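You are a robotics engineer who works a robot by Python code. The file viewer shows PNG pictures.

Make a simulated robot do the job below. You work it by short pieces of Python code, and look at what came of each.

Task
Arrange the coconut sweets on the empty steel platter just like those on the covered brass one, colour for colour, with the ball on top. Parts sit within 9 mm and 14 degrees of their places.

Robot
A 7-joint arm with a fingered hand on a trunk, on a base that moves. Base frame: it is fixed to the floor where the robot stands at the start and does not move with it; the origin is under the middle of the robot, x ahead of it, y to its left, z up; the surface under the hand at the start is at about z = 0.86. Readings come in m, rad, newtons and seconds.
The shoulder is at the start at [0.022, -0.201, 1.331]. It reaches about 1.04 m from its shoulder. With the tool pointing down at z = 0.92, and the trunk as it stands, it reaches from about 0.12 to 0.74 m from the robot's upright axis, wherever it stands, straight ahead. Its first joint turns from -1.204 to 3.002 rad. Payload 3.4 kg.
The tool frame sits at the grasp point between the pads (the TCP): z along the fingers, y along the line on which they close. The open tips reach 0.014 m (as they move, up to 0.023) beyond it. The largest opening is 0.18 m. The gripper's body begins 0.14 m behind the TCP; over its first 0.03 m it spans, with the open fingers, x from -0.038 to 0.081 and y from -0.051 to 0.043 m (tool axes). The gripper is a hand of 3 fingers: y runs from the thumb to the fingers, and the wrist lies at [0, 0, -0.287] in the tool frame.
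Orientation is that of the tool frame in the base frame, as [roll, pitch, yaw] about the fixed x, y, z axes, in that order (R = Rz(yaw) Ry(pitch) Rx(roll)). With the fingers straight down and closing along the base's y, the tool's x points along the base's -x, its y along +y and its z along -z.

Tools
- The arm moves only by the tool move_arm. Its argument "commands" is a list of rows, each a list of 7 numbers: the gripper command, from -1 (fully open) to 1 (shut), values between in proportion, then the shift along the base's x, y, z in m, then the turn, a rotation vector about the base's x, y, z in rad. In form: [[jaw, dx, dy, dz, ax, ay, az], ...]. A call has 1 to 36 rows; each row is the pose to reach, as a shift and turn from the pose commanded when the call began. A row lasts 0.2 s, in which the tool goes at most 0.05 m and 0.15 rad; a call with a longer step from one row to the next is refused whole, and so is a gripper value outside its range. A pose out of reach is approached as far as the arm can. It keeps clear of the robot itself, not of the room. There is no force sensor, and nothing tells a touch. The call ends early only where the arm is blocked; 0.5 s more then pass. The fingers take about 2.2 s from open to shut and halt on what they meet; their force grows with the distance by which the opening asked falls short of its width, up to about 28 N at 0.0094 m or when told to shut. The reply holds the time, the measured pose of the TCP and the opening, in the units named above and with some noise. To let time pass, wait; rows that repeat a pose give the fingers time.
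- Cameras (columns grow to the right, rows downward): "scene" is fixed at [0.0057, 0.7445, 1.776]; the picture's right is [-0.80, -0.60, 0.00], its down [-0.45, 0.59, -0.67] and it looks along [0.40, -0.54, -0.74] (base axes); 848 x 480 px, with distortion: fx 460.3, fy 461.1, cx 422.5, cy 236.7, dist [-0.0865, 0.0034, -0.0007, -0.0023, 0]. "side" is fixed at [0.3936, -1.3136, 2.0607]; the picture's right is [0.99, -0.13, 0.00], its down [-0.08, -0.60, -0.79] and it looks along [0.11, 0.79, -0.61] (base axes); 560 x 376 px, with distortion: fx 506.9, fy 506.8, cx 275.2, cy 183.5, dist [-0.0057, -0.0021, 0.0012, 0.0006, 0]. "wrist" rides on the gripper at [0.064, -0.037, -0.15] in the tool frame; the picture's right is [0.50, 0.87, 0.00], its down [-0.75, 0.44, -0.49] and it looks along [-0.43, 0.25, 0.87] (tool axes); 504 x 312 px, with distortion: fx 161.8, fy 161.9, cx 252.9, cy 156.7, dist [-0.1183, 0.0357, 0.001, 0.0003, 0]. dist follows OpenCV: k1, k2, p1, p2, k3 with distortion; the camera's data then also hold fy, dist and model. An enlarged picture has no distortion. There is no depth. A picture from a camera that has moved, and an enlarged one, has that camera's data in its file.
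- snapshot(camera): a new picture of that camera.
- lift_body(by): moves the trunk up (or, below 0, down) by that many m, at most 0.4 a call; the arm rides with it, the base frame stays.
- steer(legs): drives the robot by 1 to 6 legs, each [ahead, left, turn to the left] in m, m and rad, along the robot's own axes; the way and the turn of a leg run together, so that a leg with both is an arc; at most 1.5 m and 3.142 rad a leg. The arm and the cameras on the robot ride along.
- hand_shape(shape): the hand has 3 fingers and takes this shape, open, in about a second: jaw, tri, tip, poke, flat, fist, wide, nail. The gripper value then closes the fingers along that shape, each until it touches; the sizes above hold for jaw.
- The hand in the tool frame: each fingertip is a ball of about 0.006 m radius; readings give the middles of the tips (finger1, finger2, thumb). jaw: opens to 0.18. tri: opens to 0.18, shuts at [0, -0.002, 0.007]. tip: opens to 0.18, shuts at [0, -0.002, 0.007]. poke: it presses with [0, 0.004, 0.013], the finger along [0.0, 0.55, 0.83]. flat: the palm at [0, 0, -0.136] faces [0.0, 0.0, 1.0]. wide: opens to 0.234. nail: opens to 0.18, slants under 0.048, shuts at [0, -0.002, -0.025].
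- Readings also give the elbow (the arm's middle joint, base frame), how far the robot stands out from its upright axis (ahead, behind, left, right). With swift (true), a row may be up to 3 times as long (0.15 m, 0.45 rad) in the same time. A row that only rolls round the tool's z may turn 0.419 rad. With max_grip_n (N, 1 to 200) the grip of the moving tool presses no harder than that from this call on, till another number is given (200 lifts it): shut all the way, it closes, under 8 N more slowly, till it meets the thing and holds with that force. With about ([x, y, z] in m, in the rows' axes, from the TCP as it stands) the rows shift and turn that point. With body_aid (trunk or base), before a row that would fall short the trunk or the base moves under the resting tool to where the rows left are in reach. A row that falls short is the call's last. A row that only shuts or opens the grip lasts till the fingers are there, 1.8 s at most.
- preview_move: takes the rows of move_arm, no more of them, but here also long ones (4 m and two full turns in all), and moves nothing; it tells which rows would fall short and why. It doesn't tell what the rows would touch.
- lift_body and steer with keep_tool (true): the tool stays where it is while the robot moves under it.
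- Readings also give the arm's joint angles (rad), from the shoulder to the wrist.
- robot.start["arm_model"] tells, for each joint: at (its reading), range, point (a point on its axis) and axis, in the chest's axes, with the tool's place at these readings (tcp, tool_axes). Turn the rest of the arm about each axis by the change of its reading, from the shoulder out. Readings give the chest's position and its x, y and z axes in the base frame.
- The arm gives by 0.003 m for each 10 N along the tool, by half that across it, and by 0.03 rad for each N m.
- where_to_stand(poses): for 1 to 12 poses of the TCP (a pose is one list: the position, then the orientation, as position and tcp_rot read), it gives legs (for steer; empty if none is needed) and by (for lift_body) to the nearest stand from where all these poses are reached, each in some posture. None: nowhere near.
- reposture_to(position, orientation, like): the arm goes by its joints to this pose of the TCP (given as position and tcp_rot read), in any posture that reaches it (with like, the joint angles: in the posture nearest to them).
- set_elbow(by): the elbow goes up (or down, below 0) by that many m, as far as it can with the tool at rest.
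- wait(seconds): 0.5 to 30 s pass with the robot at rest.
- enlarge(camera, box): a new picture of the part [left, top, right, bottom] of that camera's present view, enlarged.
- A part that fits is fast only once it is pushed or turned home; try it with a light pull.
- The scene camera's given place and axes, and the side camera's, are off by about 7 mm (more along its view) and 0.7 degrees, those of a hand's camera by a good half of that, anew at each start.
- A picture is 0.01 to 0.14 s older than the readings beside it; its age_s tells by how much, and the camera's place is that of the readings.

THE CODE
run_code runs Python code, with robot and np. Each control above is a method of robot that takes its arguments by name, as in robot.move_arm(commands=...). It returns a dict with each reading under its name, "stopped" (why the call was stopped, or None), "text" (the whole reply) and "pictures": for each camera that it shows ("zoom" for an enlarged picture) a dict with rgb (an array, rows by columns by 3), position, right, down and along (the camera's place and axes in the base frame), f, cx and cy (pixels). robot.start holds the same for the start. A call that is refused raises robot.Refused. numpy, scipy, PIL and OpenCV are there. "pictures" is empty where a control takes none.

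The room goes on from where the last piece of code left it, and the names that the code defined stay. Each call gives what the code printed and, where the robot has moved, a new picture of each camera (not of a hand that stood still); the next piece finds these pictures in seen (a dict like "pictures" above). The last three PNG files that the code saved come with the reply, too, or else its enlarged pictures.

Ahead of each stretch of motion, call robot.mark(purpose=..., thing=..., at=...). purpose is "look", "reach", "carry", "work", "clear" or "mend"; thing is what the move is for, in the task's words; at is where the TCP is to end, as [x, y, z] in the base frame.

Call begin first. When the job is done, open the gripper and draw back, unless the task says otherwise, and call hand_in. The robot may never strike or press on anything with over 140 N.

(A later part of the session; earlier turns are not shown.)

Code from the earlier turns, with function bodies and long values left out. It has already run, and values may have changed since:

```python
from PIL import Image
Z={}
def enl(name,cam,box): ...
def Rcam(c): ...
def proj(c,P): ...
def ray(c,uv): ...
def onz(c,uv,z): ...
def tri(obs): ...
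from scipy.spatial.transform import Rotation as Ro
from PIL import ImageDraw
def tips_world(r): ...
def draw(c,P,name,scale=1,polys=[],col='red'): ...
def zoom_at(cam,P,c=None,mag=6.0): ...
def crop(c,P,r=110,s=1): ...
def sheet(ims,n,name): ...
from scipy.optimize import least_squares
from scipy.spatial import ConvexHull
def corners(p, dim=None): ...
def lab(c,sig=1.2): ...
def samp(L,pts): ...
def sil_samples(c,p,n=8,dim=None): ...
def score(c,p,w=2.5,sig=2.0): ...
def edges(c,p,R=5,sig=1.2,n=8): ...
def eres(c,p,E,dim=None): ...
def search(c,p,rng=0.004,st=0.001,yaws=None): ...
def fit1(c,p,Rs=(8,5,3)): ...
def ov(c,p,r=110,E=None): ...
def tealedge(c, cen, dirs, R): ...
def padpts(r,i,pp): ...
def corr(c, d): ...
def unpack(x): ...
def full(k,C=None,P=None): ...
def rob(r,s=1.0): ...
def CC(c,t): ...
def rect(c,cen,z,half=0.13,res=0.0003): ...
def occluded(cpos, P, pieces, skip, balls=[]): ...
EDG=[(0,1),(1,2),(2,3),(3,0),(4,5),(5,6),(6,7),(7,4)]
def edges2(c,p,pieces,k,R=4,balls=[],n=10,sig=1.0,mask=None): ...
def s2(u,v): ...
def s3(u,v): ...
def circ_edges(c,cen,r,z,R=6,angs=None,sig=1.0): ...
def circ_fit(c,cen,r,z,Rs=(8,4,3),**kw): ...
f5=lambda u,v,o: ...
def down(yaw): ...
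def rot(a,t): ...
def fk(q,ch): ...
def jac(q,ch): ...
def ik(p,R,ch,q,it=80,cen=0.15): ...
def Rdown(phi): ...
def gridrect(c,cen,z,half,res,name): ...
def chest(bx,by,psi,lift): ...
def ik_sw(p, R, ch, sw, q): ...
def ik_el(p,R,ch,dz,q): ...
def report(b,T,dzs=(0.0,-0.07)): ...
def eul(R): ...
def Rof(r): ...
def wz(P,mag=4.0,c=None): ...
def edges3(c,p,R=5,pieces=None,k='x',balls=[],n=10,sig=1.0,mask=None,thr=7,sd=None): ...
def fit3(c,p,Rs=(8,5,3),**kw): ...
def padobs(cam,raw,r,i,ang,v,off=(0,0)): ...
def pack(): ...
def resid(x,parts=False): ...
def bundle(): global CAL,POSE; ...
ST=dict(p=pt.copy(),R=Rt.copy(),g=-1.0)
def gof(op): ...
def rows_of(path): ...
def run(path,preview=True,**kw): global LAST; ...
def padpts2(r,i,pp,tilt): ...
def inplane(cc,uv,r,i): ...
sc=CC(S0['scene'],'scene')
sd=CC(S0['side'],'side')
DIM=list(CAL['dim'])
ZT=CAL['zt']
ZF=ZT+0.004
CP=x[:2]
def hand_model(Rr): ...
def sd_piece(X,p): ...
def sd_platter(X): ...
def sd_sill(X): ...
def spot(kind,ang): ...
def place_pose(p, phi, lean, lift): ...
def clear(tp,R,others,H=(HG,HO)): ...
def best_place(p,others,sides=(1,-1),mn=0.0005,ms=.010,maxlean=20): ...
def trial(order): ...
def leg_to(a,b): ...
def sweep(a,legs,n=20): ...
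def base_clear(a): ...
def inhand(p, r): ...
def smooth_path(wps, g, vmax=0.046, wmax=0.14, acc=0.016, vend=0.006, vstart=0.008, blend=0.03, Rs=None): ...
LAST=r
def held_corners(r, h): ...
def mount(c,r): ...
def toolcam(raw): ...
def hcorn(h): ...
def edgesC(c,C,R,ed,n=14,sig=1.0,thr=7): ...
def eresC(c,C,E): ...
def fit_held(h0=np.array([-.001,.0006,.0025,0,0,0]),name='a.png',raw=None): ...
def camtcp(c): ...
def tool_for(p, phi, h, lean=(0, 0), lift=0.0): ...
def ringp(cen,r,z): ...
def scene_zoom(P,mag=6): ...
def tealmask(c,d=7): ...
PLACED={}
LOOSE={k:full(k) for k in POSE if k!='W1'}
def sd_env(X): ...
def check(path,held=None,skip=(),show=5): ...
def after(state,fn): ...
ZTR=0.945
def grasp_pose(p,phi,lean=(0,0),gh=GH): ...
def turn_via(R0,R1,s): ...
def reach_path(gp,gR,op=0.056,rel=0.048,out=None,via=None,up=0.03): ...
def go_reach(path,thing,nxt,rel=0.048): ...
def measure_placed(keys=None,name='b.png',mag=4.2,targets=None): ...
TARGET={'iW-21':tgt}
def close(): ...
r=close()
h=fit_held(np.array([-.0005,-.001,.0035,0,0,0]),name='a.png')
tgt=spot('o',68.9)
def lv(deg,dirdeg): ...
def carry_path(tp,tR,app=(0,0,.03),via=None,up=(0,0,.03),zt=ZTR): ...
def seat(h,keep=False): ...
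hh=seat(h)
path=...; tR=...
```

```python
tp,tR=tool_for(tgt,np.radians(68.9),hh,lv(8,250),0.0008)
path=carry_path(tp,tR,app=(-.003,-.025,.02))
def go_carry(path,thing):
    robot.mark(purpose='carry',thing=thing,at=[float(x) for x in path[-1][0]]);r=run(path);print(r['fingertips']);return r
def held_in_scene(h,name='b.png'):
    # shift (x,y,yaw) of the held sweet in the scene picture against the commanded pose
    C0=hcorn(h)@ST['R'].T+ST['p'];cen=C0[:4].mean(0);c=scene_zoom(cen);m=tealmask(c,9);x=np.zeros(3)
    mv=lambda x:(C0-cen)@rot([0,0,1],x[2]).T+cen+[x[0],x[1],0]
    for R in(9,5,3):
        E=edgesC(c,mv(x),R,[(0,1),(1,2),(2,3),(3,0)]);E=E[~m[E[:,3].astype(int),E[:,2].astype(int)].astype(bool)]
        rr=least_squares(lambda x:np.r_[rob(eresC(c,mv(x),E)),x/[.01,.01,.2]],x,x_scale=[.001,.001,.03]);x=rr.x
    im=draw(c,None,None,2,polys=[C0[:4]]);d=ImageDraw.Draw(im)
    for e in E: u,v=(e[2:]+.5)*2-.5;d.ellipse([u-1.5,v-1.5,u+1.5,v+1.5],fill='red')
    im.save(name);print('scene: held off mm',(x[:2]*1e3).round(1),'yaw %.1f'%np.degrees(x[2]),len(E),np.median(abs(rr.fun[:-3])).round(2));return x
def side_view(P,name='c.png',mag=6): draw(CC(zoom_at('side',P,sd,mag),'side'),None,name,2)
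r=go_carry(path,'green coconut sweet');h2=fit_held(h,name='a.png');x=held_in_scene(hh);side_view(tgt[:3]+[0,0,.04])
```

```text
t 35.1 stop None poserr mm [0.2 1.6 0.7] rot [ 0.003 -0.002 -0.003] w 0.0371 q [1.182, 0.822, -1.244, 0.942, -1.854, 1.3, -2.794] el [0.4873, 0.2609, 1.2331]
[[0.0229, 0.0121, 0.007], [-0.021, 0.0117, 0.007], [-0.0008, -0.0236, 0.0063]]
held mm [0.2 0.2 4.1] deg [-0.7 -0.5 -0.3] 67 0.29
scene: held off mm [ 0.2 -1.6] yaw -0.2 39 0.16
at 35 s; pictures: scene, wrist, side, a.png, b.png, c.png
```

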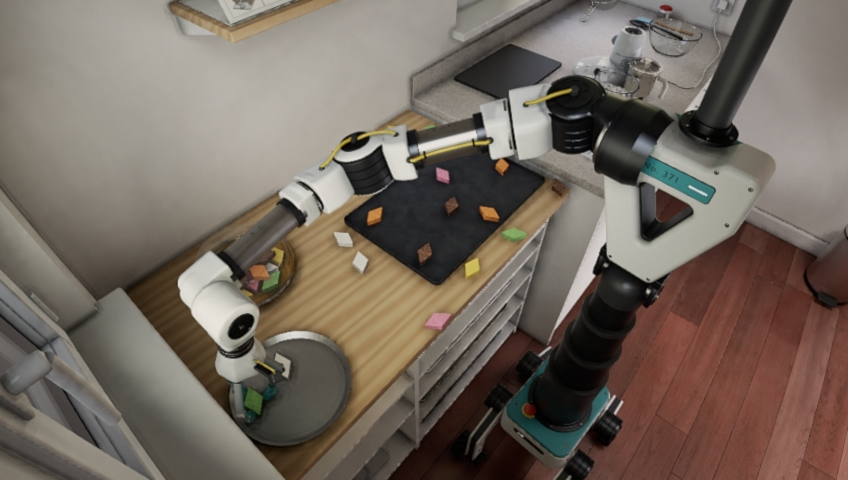

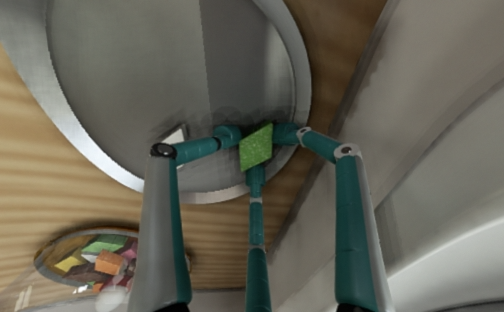

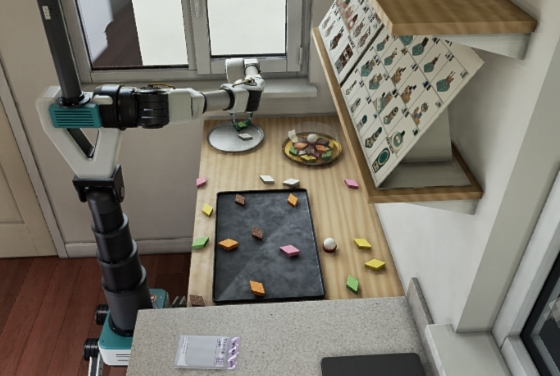

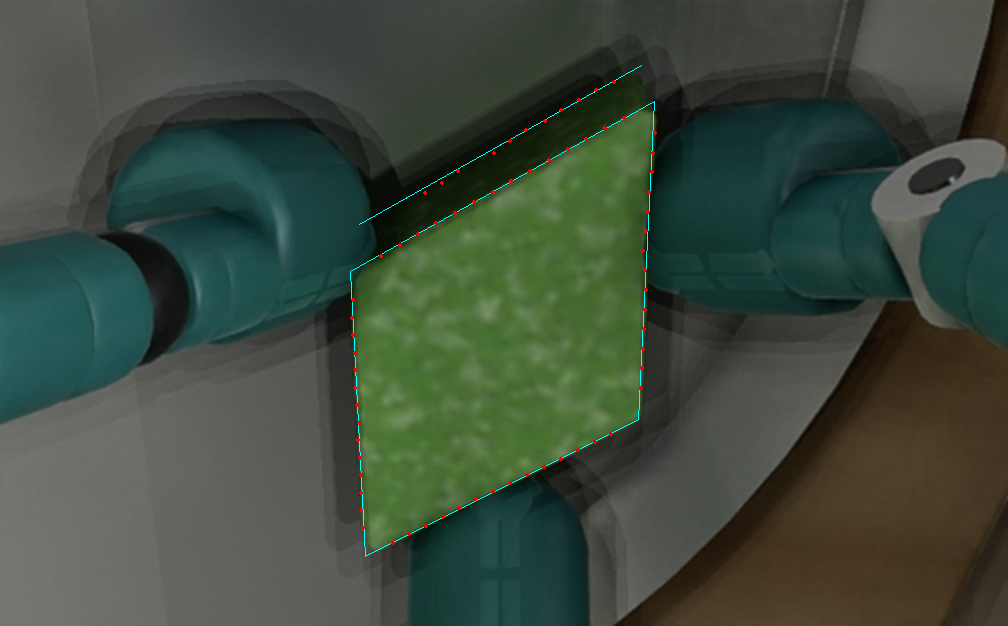

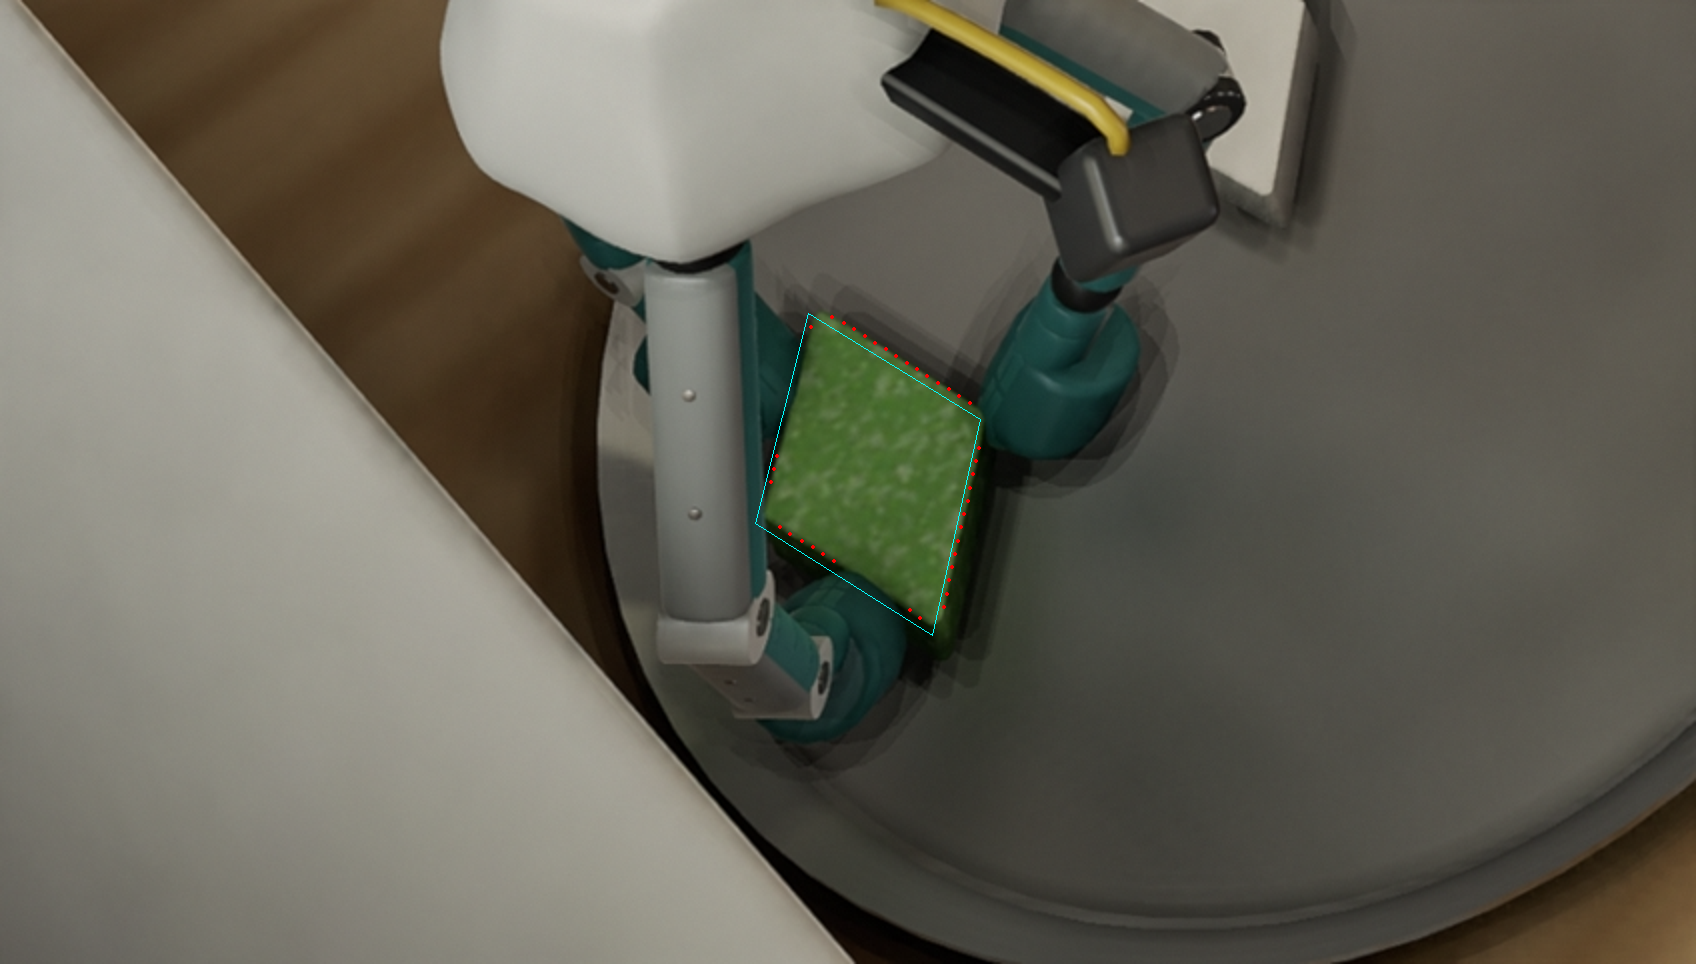

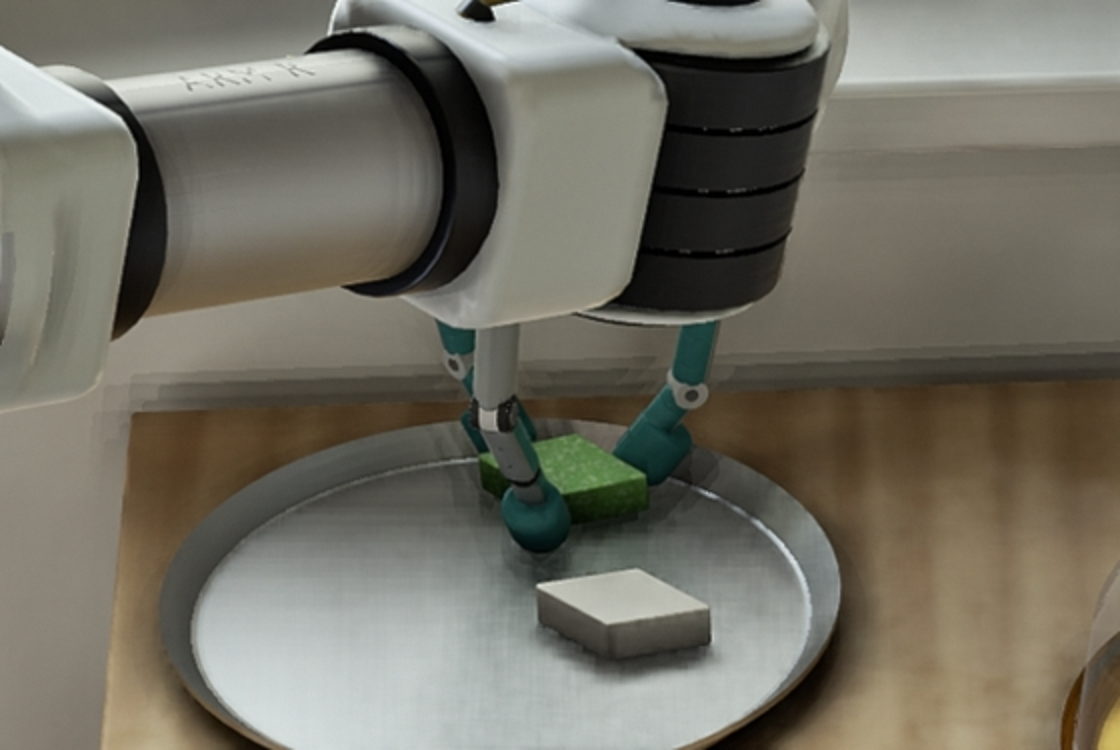

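```python
W=np.r_[onz(sc,[s2(338,8)],1.44),onz(sd,[s3(1447,573),s3(1357,425)],1.44)];print(W,W[:,0]-0.932-0.066*W[:,1])
print('shelf front',onz(sd,[s3(1103,590),s3(940,84)],1.44))
bk=CC(Z['back_s'],'scene');Image.fromarray(bk['rgb']).resize((1696,964),Image.BICUBIC).save('a.png')
for k in('Y1','Y2','P1','G1'):
    for sg in(1,-1):
        for de in(-8,0,8):
            out=[]
            for la in(0,4):
                gp,gR=grasp_pose(LOOSE[k],LOOSE[k][3]+sg*np.pi/2+np.radians(de),lv(la,176));pads,links=hand_model(.032);S=np.r_[pads,links];d=sd_env(S[:,:3]@gR.T+gp)
                out.append([round(float((d[x]-S[:,3]).min()*1e3),1) for x in('wall','counter','floor')])
            print(k,'phi',round(np.degrees(LOOSE[k][3])+sg*90),de,out)
```

```text
[[ 0.9491  0.3038  1.44  ]
 [ 0.8916 -0.5917  1.44  ]
 [ 0.9057 -0.4141  1.44  ]] [-0.0029 -0.0013  0.0011]
shelf front [[ 0.664  -0.5789  1.44  ]
 [ 0.731   0.3128  1.44  ]]
Y1 phi 85 -8 [[-5.8, 90.8, 0.4], [-0.1, 90.5, -1.9]]
Y1 phi 85 0 [[-1.7, 90.2, 0.4], [4.1, 90.1, -2.1]]
Y1 phi 85 8 [[3.7, 90.6, 0.4], [9.4, 90.8, -2.3]]
Y1 phi -95 -8 [[-23.8, 108.9, 0.4], [-12.3, 109.5, -2.3]]
Y1 phi -95 0 [[-19.4, 115.8, 0.4], [-7.9, 116.3, -2.2]]
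Y1 phi -95 8 [[-13.7, 110.2, 0.4], [-2.3, 109.6, -1.9]]
Y2 phi 227 -8 [[-3.9, 180.1, 0.4], [7.6, 180.3, -2.4]]
Y2 phi 227 0 [[-6.2, 182.9, 0.4], [5.3, 183.3, -2.5]]
Y2 phi 227 8 [[-7.0, 186.9, 0.4], [4.5, 187.4, -2.5]]
Y2 phi 47 -8 [[14.3, 201.0, 0.4], [20.0, 200.1, -0.3]]
Y2 phi 47 0 [[12.1, 194.7, 0.4], [17.9, 194.0, -0.7]]
Y2 phi 47 8 [[11.3, 189.5, 0.4], [17.1, 188.9, -1.0]]
P1 phi 217 -8 [[-24.2, 501.3, 0.4], [-12.7, 501.3, -2.2]]
P1 phi 217 0 [[-28.2, 502.5, 0.4], [-16.8, 502.5, -2.4]]
P1 phi 217 8 [[-30.9, 504.9, 0.4], [-19.4, 505.1, -2.5]]
P1 phi 37 -8 [[-6.3, 534.0, 0.4], [-0.6, 533.7, 0.2]]
P1 phi 37 0 [[-10.2, 526.5, 0.4], [-4.4, 526.2, -0.2]]
P1 phi 37 8 [[-12.7, 519.8, 0.4], [-6.9, 519.5, -0.6]]
G1 phi 185 -8 [[78.8, 21.4, 0.4], [84.5, 20.6, -1.1]]
G1 phi 185 0 [[79.6, 18.3, 0.4], [85.4, 17.7, -1.5]]
G1 phi 185 8 [[78.2, 16.3, 0.4], [87.5, 15.8, -1.8]]
G1 phi 5 -8 [[94.5, 22.5, 0.4], [110.4, 23.4, -0.3]]
G1 phi 5 0 [[94.5, 26.8, 0.4], [108.2, 27.8, -0.3]]
G1 phi 5 8 [[94.5, 32.1, 0.4], [101.1, 33.1, -0.2]]
at 35 s; pictures: a.png
```

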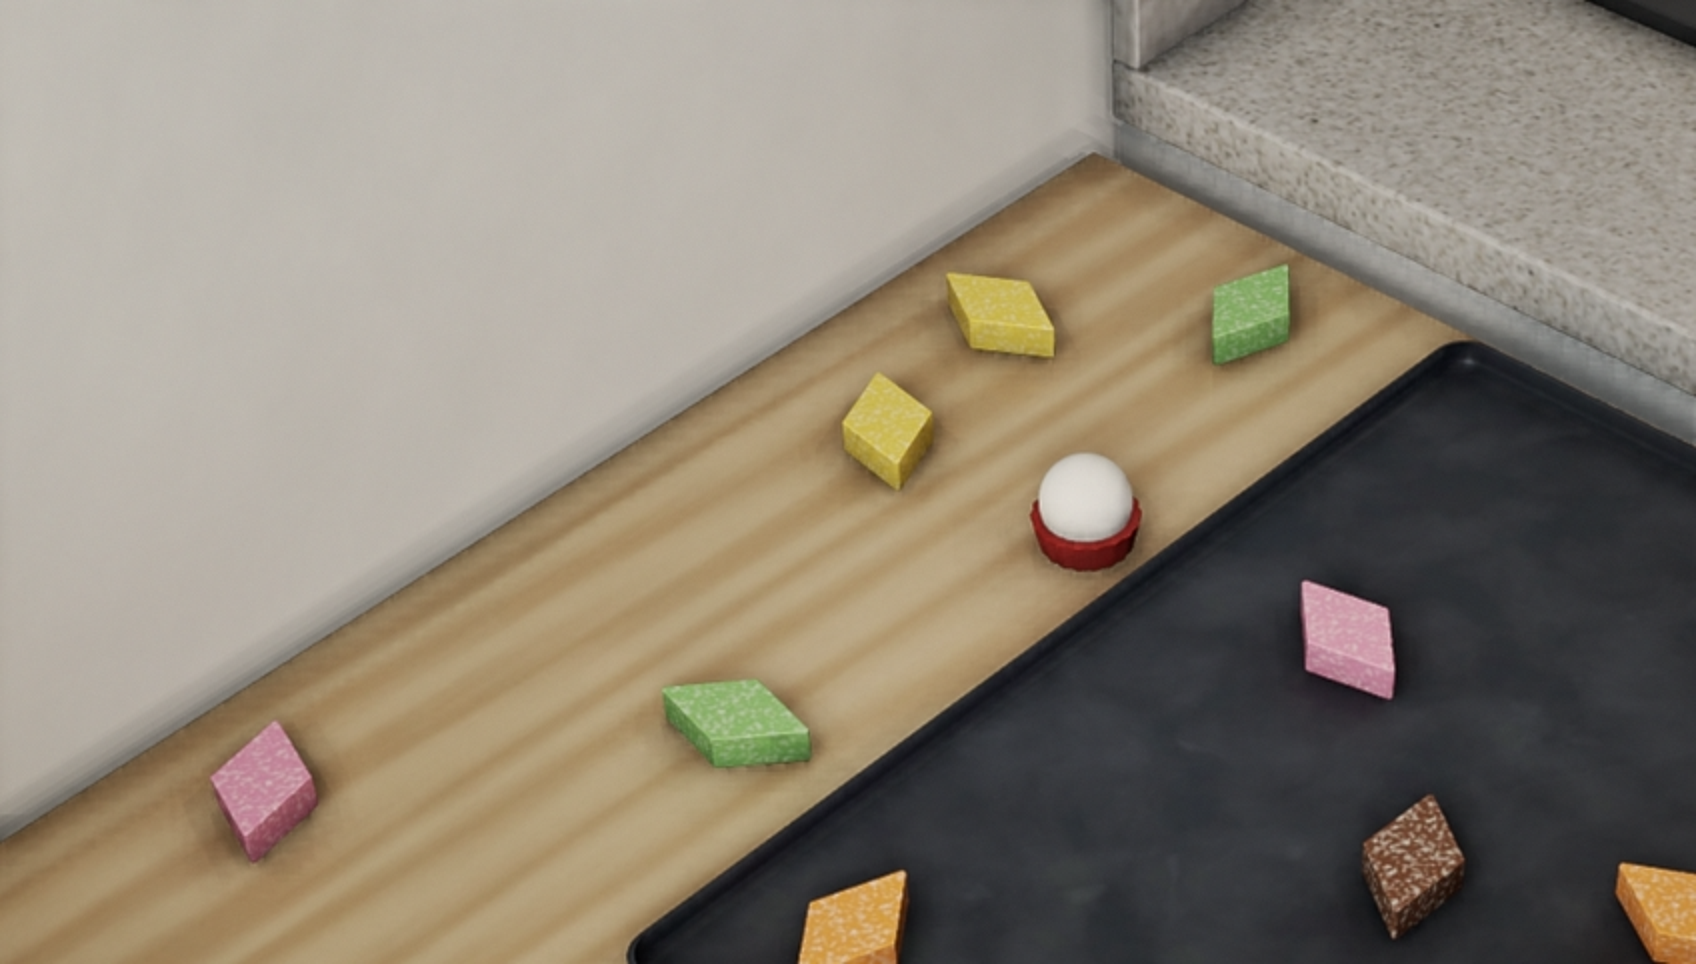

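```python
print('counter back',onz(bk,[s2(1112,68)],0.903),onz(bk,[s2(1095,153)],ZT))
def hR(h): return Ro.from_rotvec([h[3],h[4],0]).as_matrix()@rot([0,0,1],h[5])
def hcorn(h):
    a,b,hh=DIM;L=np.array([[a,0,0],[0,-b,0],[-a,0,0],[0,b,0]]);L=np.r_[L,L+[0,0,hh]];return L@hR(h).T+h[:3]
def leanR(lean):
    lean=np.array(lean,float);ang=np.linalg.norm(lean);return rot(np.array([-lean[1],lean[0],0])/ang,ang) if ang>1e-9 else np.eye(3)
def tool_for(p,phi,h,lean=(0,0),lift=0.0):
    Rl=leanR(lean);C=corners(p,[DIM[0]-.001,DIM[1]-.0003,DIM[2]])[4:];cen=C.mean(0);Cr=(C-cen)@Rl.T;k=Cr[:,2].argmin()
    top=C[k]-Cr[k]+[0,0,lift]+Rl@[0,0,DIM[2]];R=Rl@Rdown(phi)@hR(h).T
    return top-R@h[:3],R
VF={'t':0.,'1':2*np.pi/3,'2':-2*np.pi/3}
GH=0.0112
def grasp_pose(p,phi,vf='t',de=0,lean=(0,0),gh=GH,off=(0,0)):
    de=np.radians(de);u=lambda a:np.array([np.cos(a),np.sin(a)])
    c=p[:2]-.025*u(phi)+.025/np.cos(de)*u(phi+de)+off;Rl=leanR(lean)
    R=Rl@Rdown(phi+de)@rot([0,0,1],VF[vf]).T;tp=np.r_[c,p[2]-DIM[2]+gh]+Rl@[0,0,.007]
    M=R.T@Rdown(phi);zt=M[:,2];rv=np.cross([0,0,1],zt);Mz=Ro.from_rotvec(-rv).as_matrix()@M
    return tp,R,np.r_[R.T@(p[:3]-tp),rv[:2],np.arctan2(Mz[1,0],Mz[0,0])]
def fit_held(h0,name='a.png',Rs=(12,8,5,4)):
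    raw=robot.enlarge(camera='wrist',box=[205,112,307,180])['pictures']['zoom'];c=toolcam(raw);h=h0.copy();m=tealmask(c,5)
    for R in Rs:
        q=proj(c,hcorn(h));hv=list(ConvexHull(q).vertices);sil=[(a,b) for a,b in zip(hv,hv[1:]+hv[:1]) if abs(a-b)!=4]
        ed=sil+([e for e in EDG[:4] if e not in sil and e[::-1] not in sil] if R<8 else [])
        E=edgesC(c,hcorn(h),R,ed);keep=(E[:,0]<4)|~m[E[:,3].astype(int).clip(0,m.shape[0]-1),E[:,2].astype(int).clip(0,m.shape[1]-1)].astype(bool);E=E[keep]
        rr=least_squares(lambda x:np.r_[rob(eresC(c,hcorn(x),E))/1.5,(x-h0)/[.003,.003,.001,.02,.02,.1]],h,x_scale='jac');h=rr.x
    im=draw(c,None,None,2,polys=[hcorn(h)[:4]]);d=ImageDraw.Draw(im)
    for e in E: u,v=(e[2:]+.5)*2-.5;d.ellipse([u-1.5,v-1.5,u+1.5,v+1.5],fill='red')
    if name: im.save(name)
    print('held mm',(h[:3]*1e3).round(1),'deg',np.degrees(h[3:]).round(1),'| vs expected',((h-h0)[:3]*1e3).round(1),np.degrees(h-h0)[3:].round(1),len(E),np.median(abs(rr.fun[:-6]*1.5)).round(2));return h
PLACED['oG69']=tgt+[0,-.0015,0,0];TARGET['oG69']=tgt
gp,gR,he=grasp_pose(LOOSE['Y2'],LOOSE['Y2'][3]+np.pi/2,'1');print(he,np.degrees(np.arctan2(gR[1,1],gR[0,1])))
path=reach_path(gp,gR,out=(-.004,-.018,.034),rel=.046);check(path,show=7);print(robot.preview_move(commands=rows_of(path))['text'])
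```

```text
counter back [[ 0.9001 -0.3922  0.903 ]] [[ 0.9026 -0.3807  0.8613]]
[0.     0.     0.0033 0.     0.     2.0944] -12.602736875819794
rows 25 clear: floor 0.3@24, oG69 0.5@0, platter 1.9@0, Y2 6.3@24, sill 9.7@0, dome 13.0@7, iW-21 20.1@2
every row is in reach
fingertips at the last pose, as now bent (base frame): [[0.849, -0.125, 0.872], [0.84, -0.167, 0.872], [0.81, -0.139, 0.872]]
at 35 s; pictures: scene, wrist, side
```

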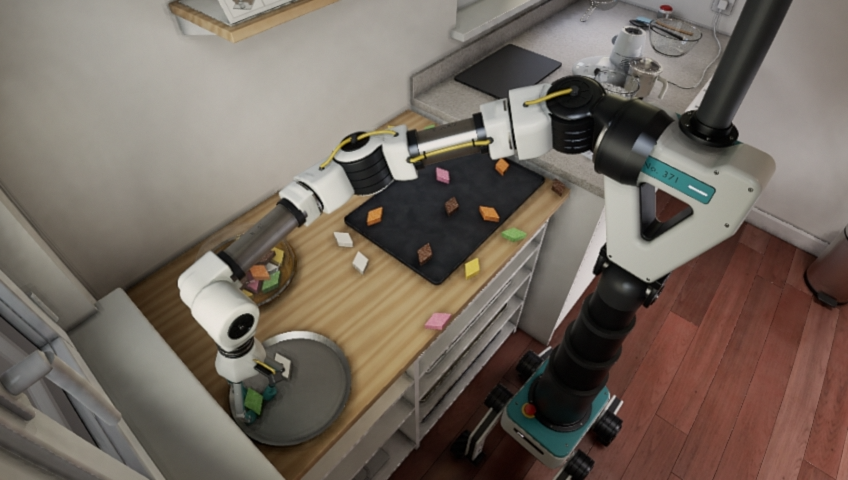

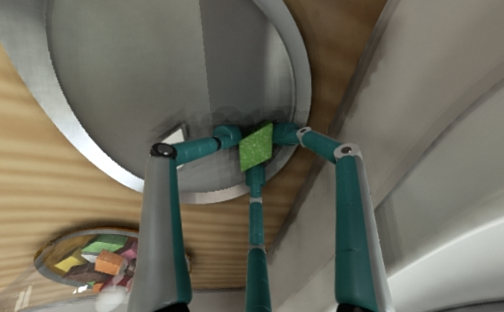

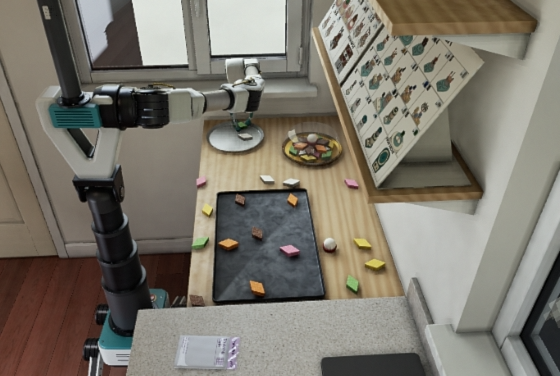

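```python
r=go_reach(path,'green coconut sweet','yellow coconut sweet',rel=.046);print(r['fingertips'])
h=fit_held(he+[0,-.0007,0,0,0,0]);measure_placed();
```

```text
t 36.1 stop None poserr mm [0.2 1.4 0.8] rot [ 0.003 -0.002 -0.003] w 0.0454 q [1.182, 0.824, -1.244, 0.944, -1.854, 1.3, -2.796] el [0.4901, 0.2593, 1.2332]
t 41.6 stop None poserr mm [-0.4 -3.   0.5] rot [ 0.002 -0.001  0.005] w 0.0557 q [1.408, 2.107, -2.246, 0.899, -0.916, 1.019, -2.916] el [0.5107, -0.1872, 1.3405]
[[0.0298, 0.0169, 0.0073], [-0.0298, 0.0172, 0.0074], [0.0004, -0.0338, 0.0076]]
held mm [-0.1 -0.2  1.9] deg [ -0.    0.3 120.5] | vs expected [-0.1  0.5 -1.4] [-0.   0.3  0.5] 37 0.48
iW-21 off mm [ 0.1 -0.1] yaw -0.2 58 0.24
oG69 off mm [-0.3 -3.7] yaw -0.3 50 0.21
at 42 s; pictures: scene, wrist, side, a.png, b.png
```

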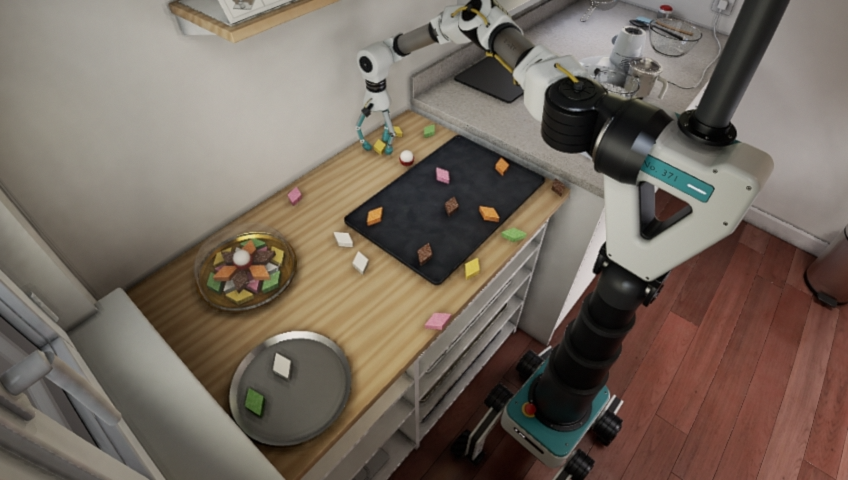

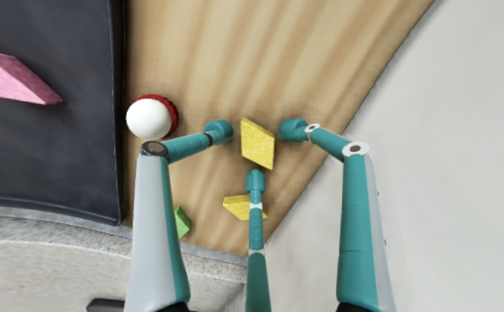

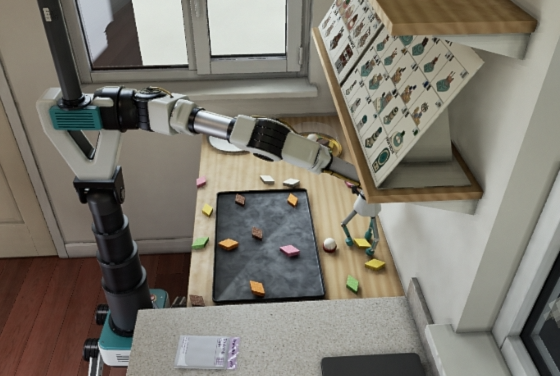

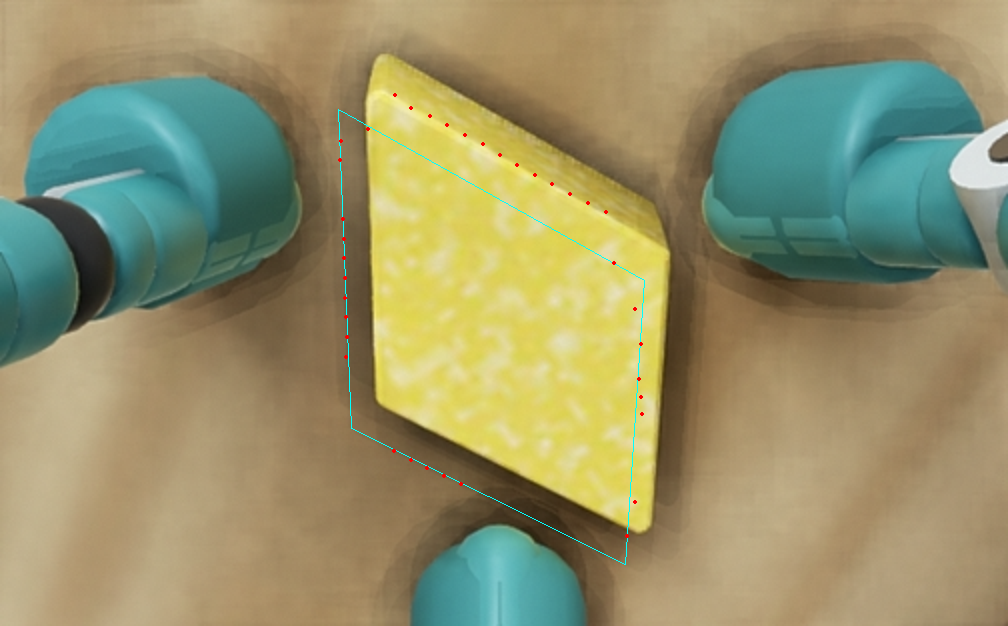

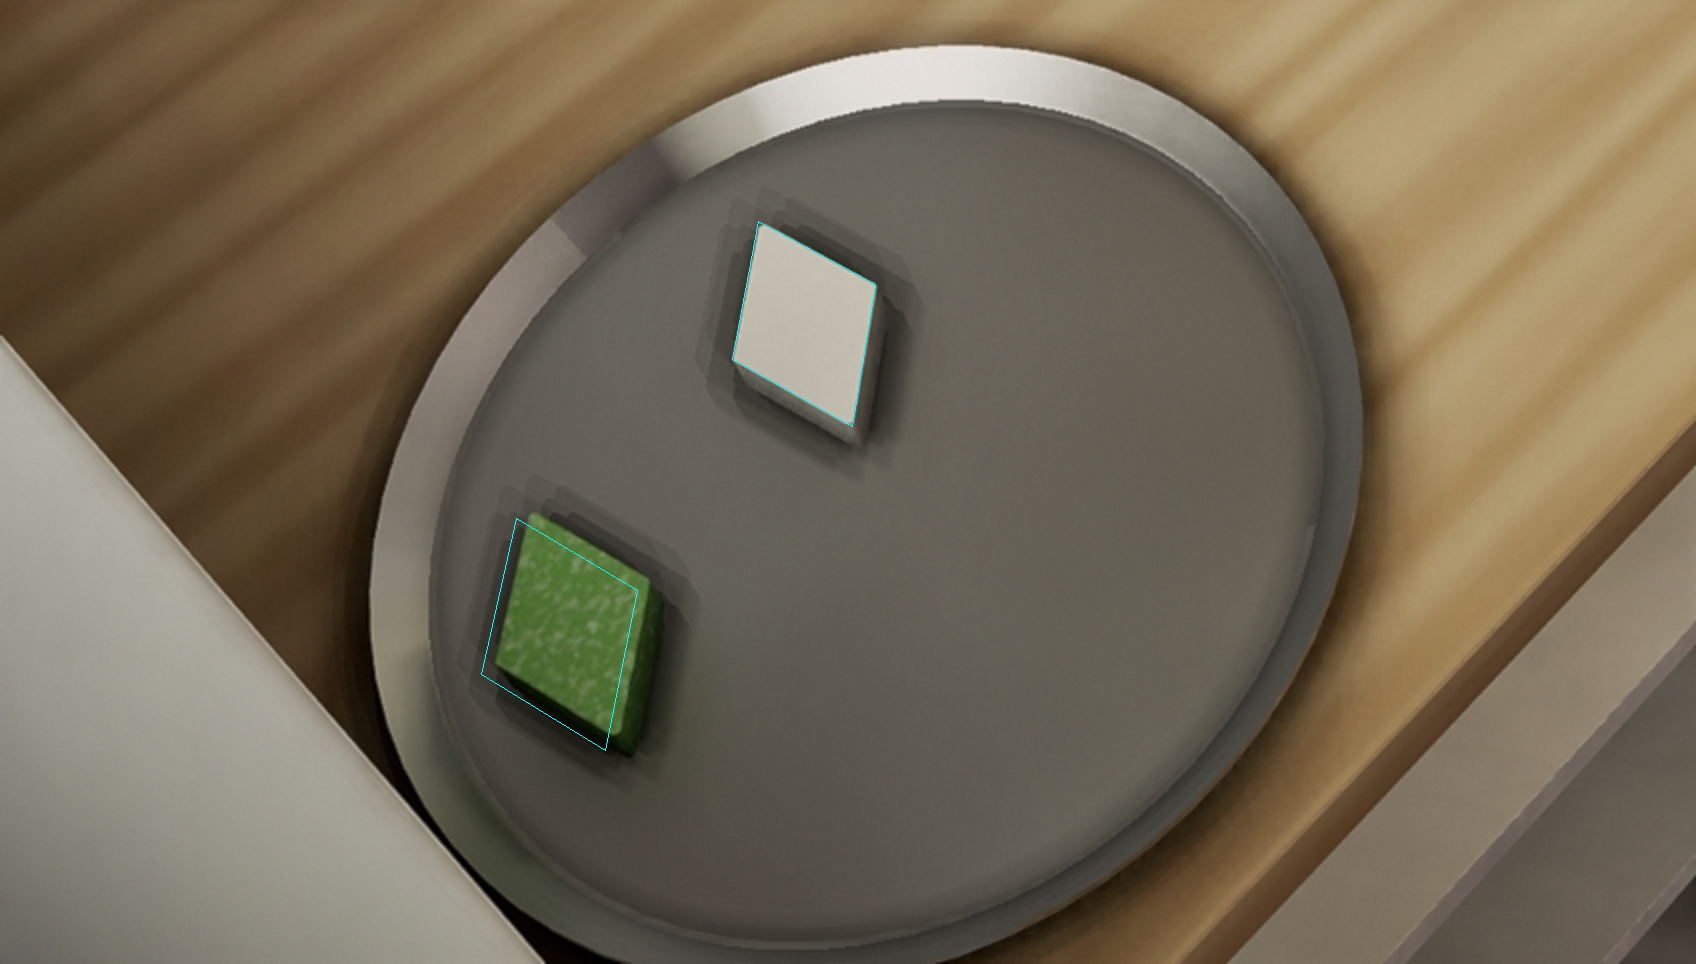

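```python
def coarse(c,h0,rng=.007):
    L=lab(c,2.0);best=(-1,None)
    for dx in np.arange(-rng,rng+1e-9,.001):
        for dy in np.arange(-rng,rng+1e-9,.001):
            for dw in(-.1,0,.1):
                h=h0+[dx,dy,0,0,0,dw];q=proj(c,hcorn(h));hv=list(ConvexHull(q).vertices);P=[];N=[]
                for a,b in zip(hv,hv[1:]+hv[:1]):
                    if abs(a-b)==4: continue
                    d=q[b]-q[a];P.append(q[a]+np.linspace(.15,.85,8)[:,None]*d);N.append(np.tile(np.array([d[1],-d[0]])/np.linalg.norm(d),(8,1)))
                P=np.concatenate(P);N=np.concatenate(N);s=np.sqrt(np.linalg.norm(samp(L,P+3*N)-samp(L,P-3*N),axis=1)).mean()
                if s>best[0]: best=(s,h)
    return best[1]
def fit_held(h0,name='a.png',Rs=(7,5,4)):
    raw=robot.enlarge(camera='wrist',box=[205,108,307,180])['pictures']['zoom'];c=toolcam(raw);h=coarse(c,h0);m=tealmask(c,5)
    for R in Rs:
        q=proj(c,hcorn(h));hv=list(ConvexHull(q).vertices);sil=[(a,b) for a,b in zip(hv,hv[1:]+hv[:1]) if abs(a-b)!=4]
        ed=sil+[e for e in EDG[:4] if e not in sil and e[::-1] not in sil]
        E=edgesC(c,hcorn(h),R,ed);keep=(E[:,0]<4)|~m[E[:,3].astype(int).clip(0,m.shape[0]-1),E[:,2].astype(int).clip(0,m.shape[1]-1)].astype(bool);E=E[keep]
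        rr=least_squares(lambda x:np.r_[rob(eresC(c,hcorn(x),E))/1.5,(x-h0)/[.01,.01,.001,.02,.02,.2]],h,x_scale='jac');h=rr.x
    im=draw(c,None,None,1,polys=[hcorn(h)[:4]]);d=ImageDraw.Draw(im)
    for e in E: u,v=e[2:];d.ellipse([u-1,v-1,u+1,v+1],fill='red')
    if name: im.save(name)
    print('held mm',(h[:3]*1e3).round(1),'deg',np.degrees(h[3:]).round(1),'| vs expected',((h-h0)[:3]*1e3).round(1),np.degrees(h-h0)[3:].round(1),len(E),np.median(abs(rr.fun[:-6]*1.5)).round(2));return h
BIAS=np.array([0,-.0005,.0002,0,0,0])
h=fit_held(he+BIAS);print('world shift',gR@(h-he-BIAS)[:3]*1e3, 'camtcp',(camtcp(seen['wrist'])[0]-gp)*1e3, LAST['robot x, y, heading'])
```

```text
held mm [3.9 1.  3.5] deg [  0.2  -0.6 120.3] | vs expected [ 3.9  1.5 -0. ] [ 0.2 -0.6  0.3] 70 0.04
world shift [2.2702 3.4971 0.0167] camtcp [-0.3536 -4.9556  0.0287] [-0.0099, 0.0345, 1.439]
at 42 s; pictures: a.png
```

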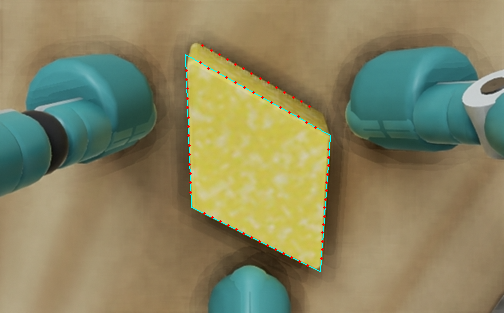

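```python
def grip(he,h,thr=.0015,k=.8):
    d=ST['R']@(h-he-BIAS)[:3];d[2]=0 if abs(d[2])<.0008 else d[2];path=[]
    p=ST['p'].copy()
    if np.linalg.norm(d)>thr: p=p+k*d;path.append((p,ST['R'],ST['g']))
    path.append((p,ST['R'],1.0));r=run(path,preview=False,max_grip_n=5);print(r['fingertips']);return fit_held(he+BIAS)
h=grip(he,h);LOOSE.pop('Y2')
hh=seat(h);tgt=spot('o',128.9)
for la in(0,3):
    tp,tR=tool_for(tgt,np.radians(308.9),hh,lv(la,290),0.0005)
    path=carry_path(tp,tR,app=(0,-.012,.028));check(path+[(tp,tR,gof(.046))],held=hh)
print(np.degrees(Ro.from_matrix(tR@ST['R'].T).as_rotvec()));print(robot.preview_move(commands=rows_of(path))['text'])
```

```text
t 43.5 stop None poserr mm [ 0.9 -3.8  0.2] rot [ 0.002 -0.001  0.005] w 0.0348 q [1.41, 2.098, -2.248, 0.892, -0.915, 1.021, -2.916] el [0.5129, -0.1881, 1.34]
[[0.0211, 0.0109, 0.0068], [-0.0208, 0.0117, 0.0064], [-0.0001, -0.0205, 0.0063]]
held mm [0.9 5.5 3.3] deg [  0.6  -0.7 123.1] | vs expected [ 0.9  6.  -0.2] [ 0.6 -0.7  3.1] 66 0.24
rows 27 clear: platter -2.6@26, floor 1.4@0, oG69 6.2@26, sill 24.1@26, wall 27.4@0
rows 27 clear: platter -0.5@26, floor 1.4@0, oG69 6.6@26, sill 26.9@26, wall 27.4@0
[ 3.0446 -1.2498 84.615 ]
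every row is in reach
fingertips at the last pose, as now bent (base frame): [[0.394, 0.653, 0.878], [0.434, 0.641, 0.877], [0.404, 0.618, 0.877]]
at 43 s; pictures: scene, wrist, side, a.png
```

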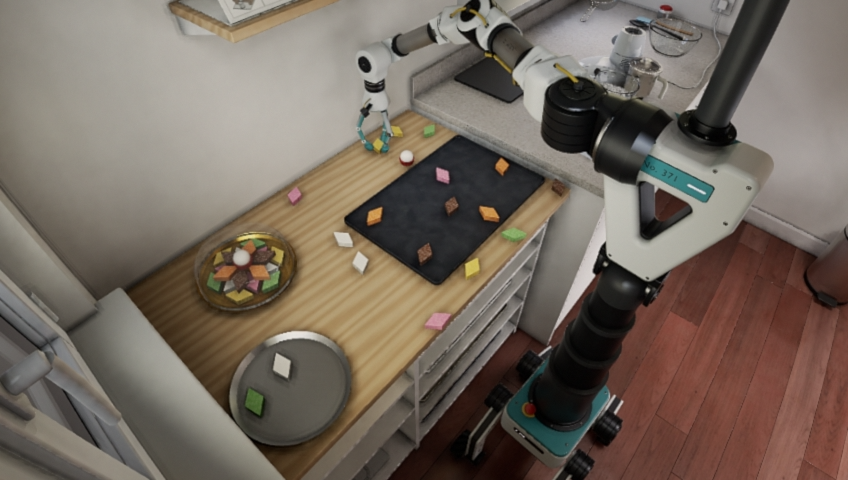

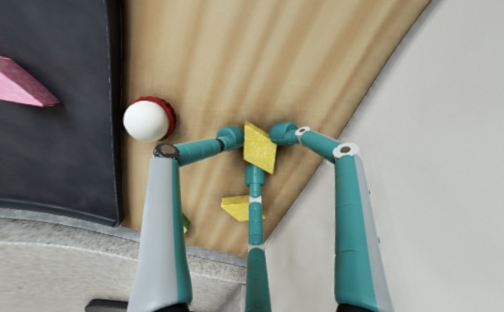

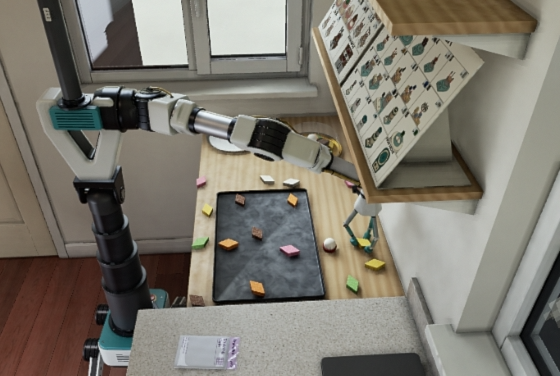

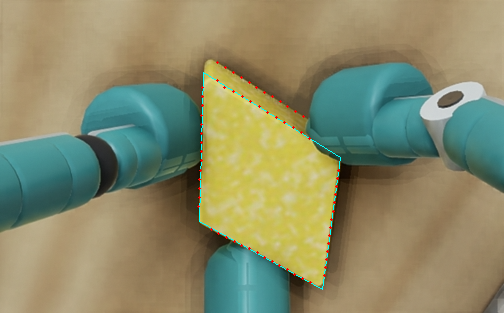

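```python
def tool_for(p,phi,h,lean=(0,0),lift=0.0,comp=.75):
    Rl=leanR(lean);C=corners(p,[DIM[0]-.001,DIM[1]-.0003,DIM[2]])[4:];cen=C.mean(0);Cr=(C-cen)@Rl.T;k=Cr[:,2].argmin()
    top=C[k]-Cr[k]+[0,0,lift]+Rl@[0,0,DIM[2]];top[:2]+=comp*(p[:2]-top[:2]);R=Rl@Rdown(phi)@hR(h).T
    return top-R@h[:3],R
tp,tR=tool_for(tgt,np.radians(308.9),hh,lv(4,300),0.001)
path=carry_path(tp,tR,app=(0,-.012,.028));check(path+[(tp,tR,gof(.046))],held=hh)
r=go_carry(path,'yellow coconut sweet');h2=fit_held(h,name='a.png');x=held_in_scene(hh);side_view(tgt[:3]+[0,0,.04])
```

```text
rows 27 clear: platter 0.3@26, floor 1.4@0, oG69 6.4@26, sill 26.2@26, wall 27.4@0
t 49.3 stop None poserr mm [-2.5 -0.5  1.2] rot [-0.001  0.001 -0.   ] w 0.0349 q [1.189, 0.789, -1.278, 1.04, -1.787, 1.381, -2.738] el [0.4795, 0.2712, 1.2303]
[[0.0205, 0.0117, 0.007], [-0.0221, 0.0124, 0.0072], [-0.0001, -0.0205, 0.0063]]
held mm [0.5 6.6 3.5] deg [  0.6  -1.  123.3] | vs expected [-0.3  1.2  0.2] [ 0.  -0.3  0.1] 66 0.22
scene: held off mm [ 2.3 -1.4] yaw -0.8 28 0.28
at 49 s; pictures: scene, wrist, side, a.png, b.png, c.png
```

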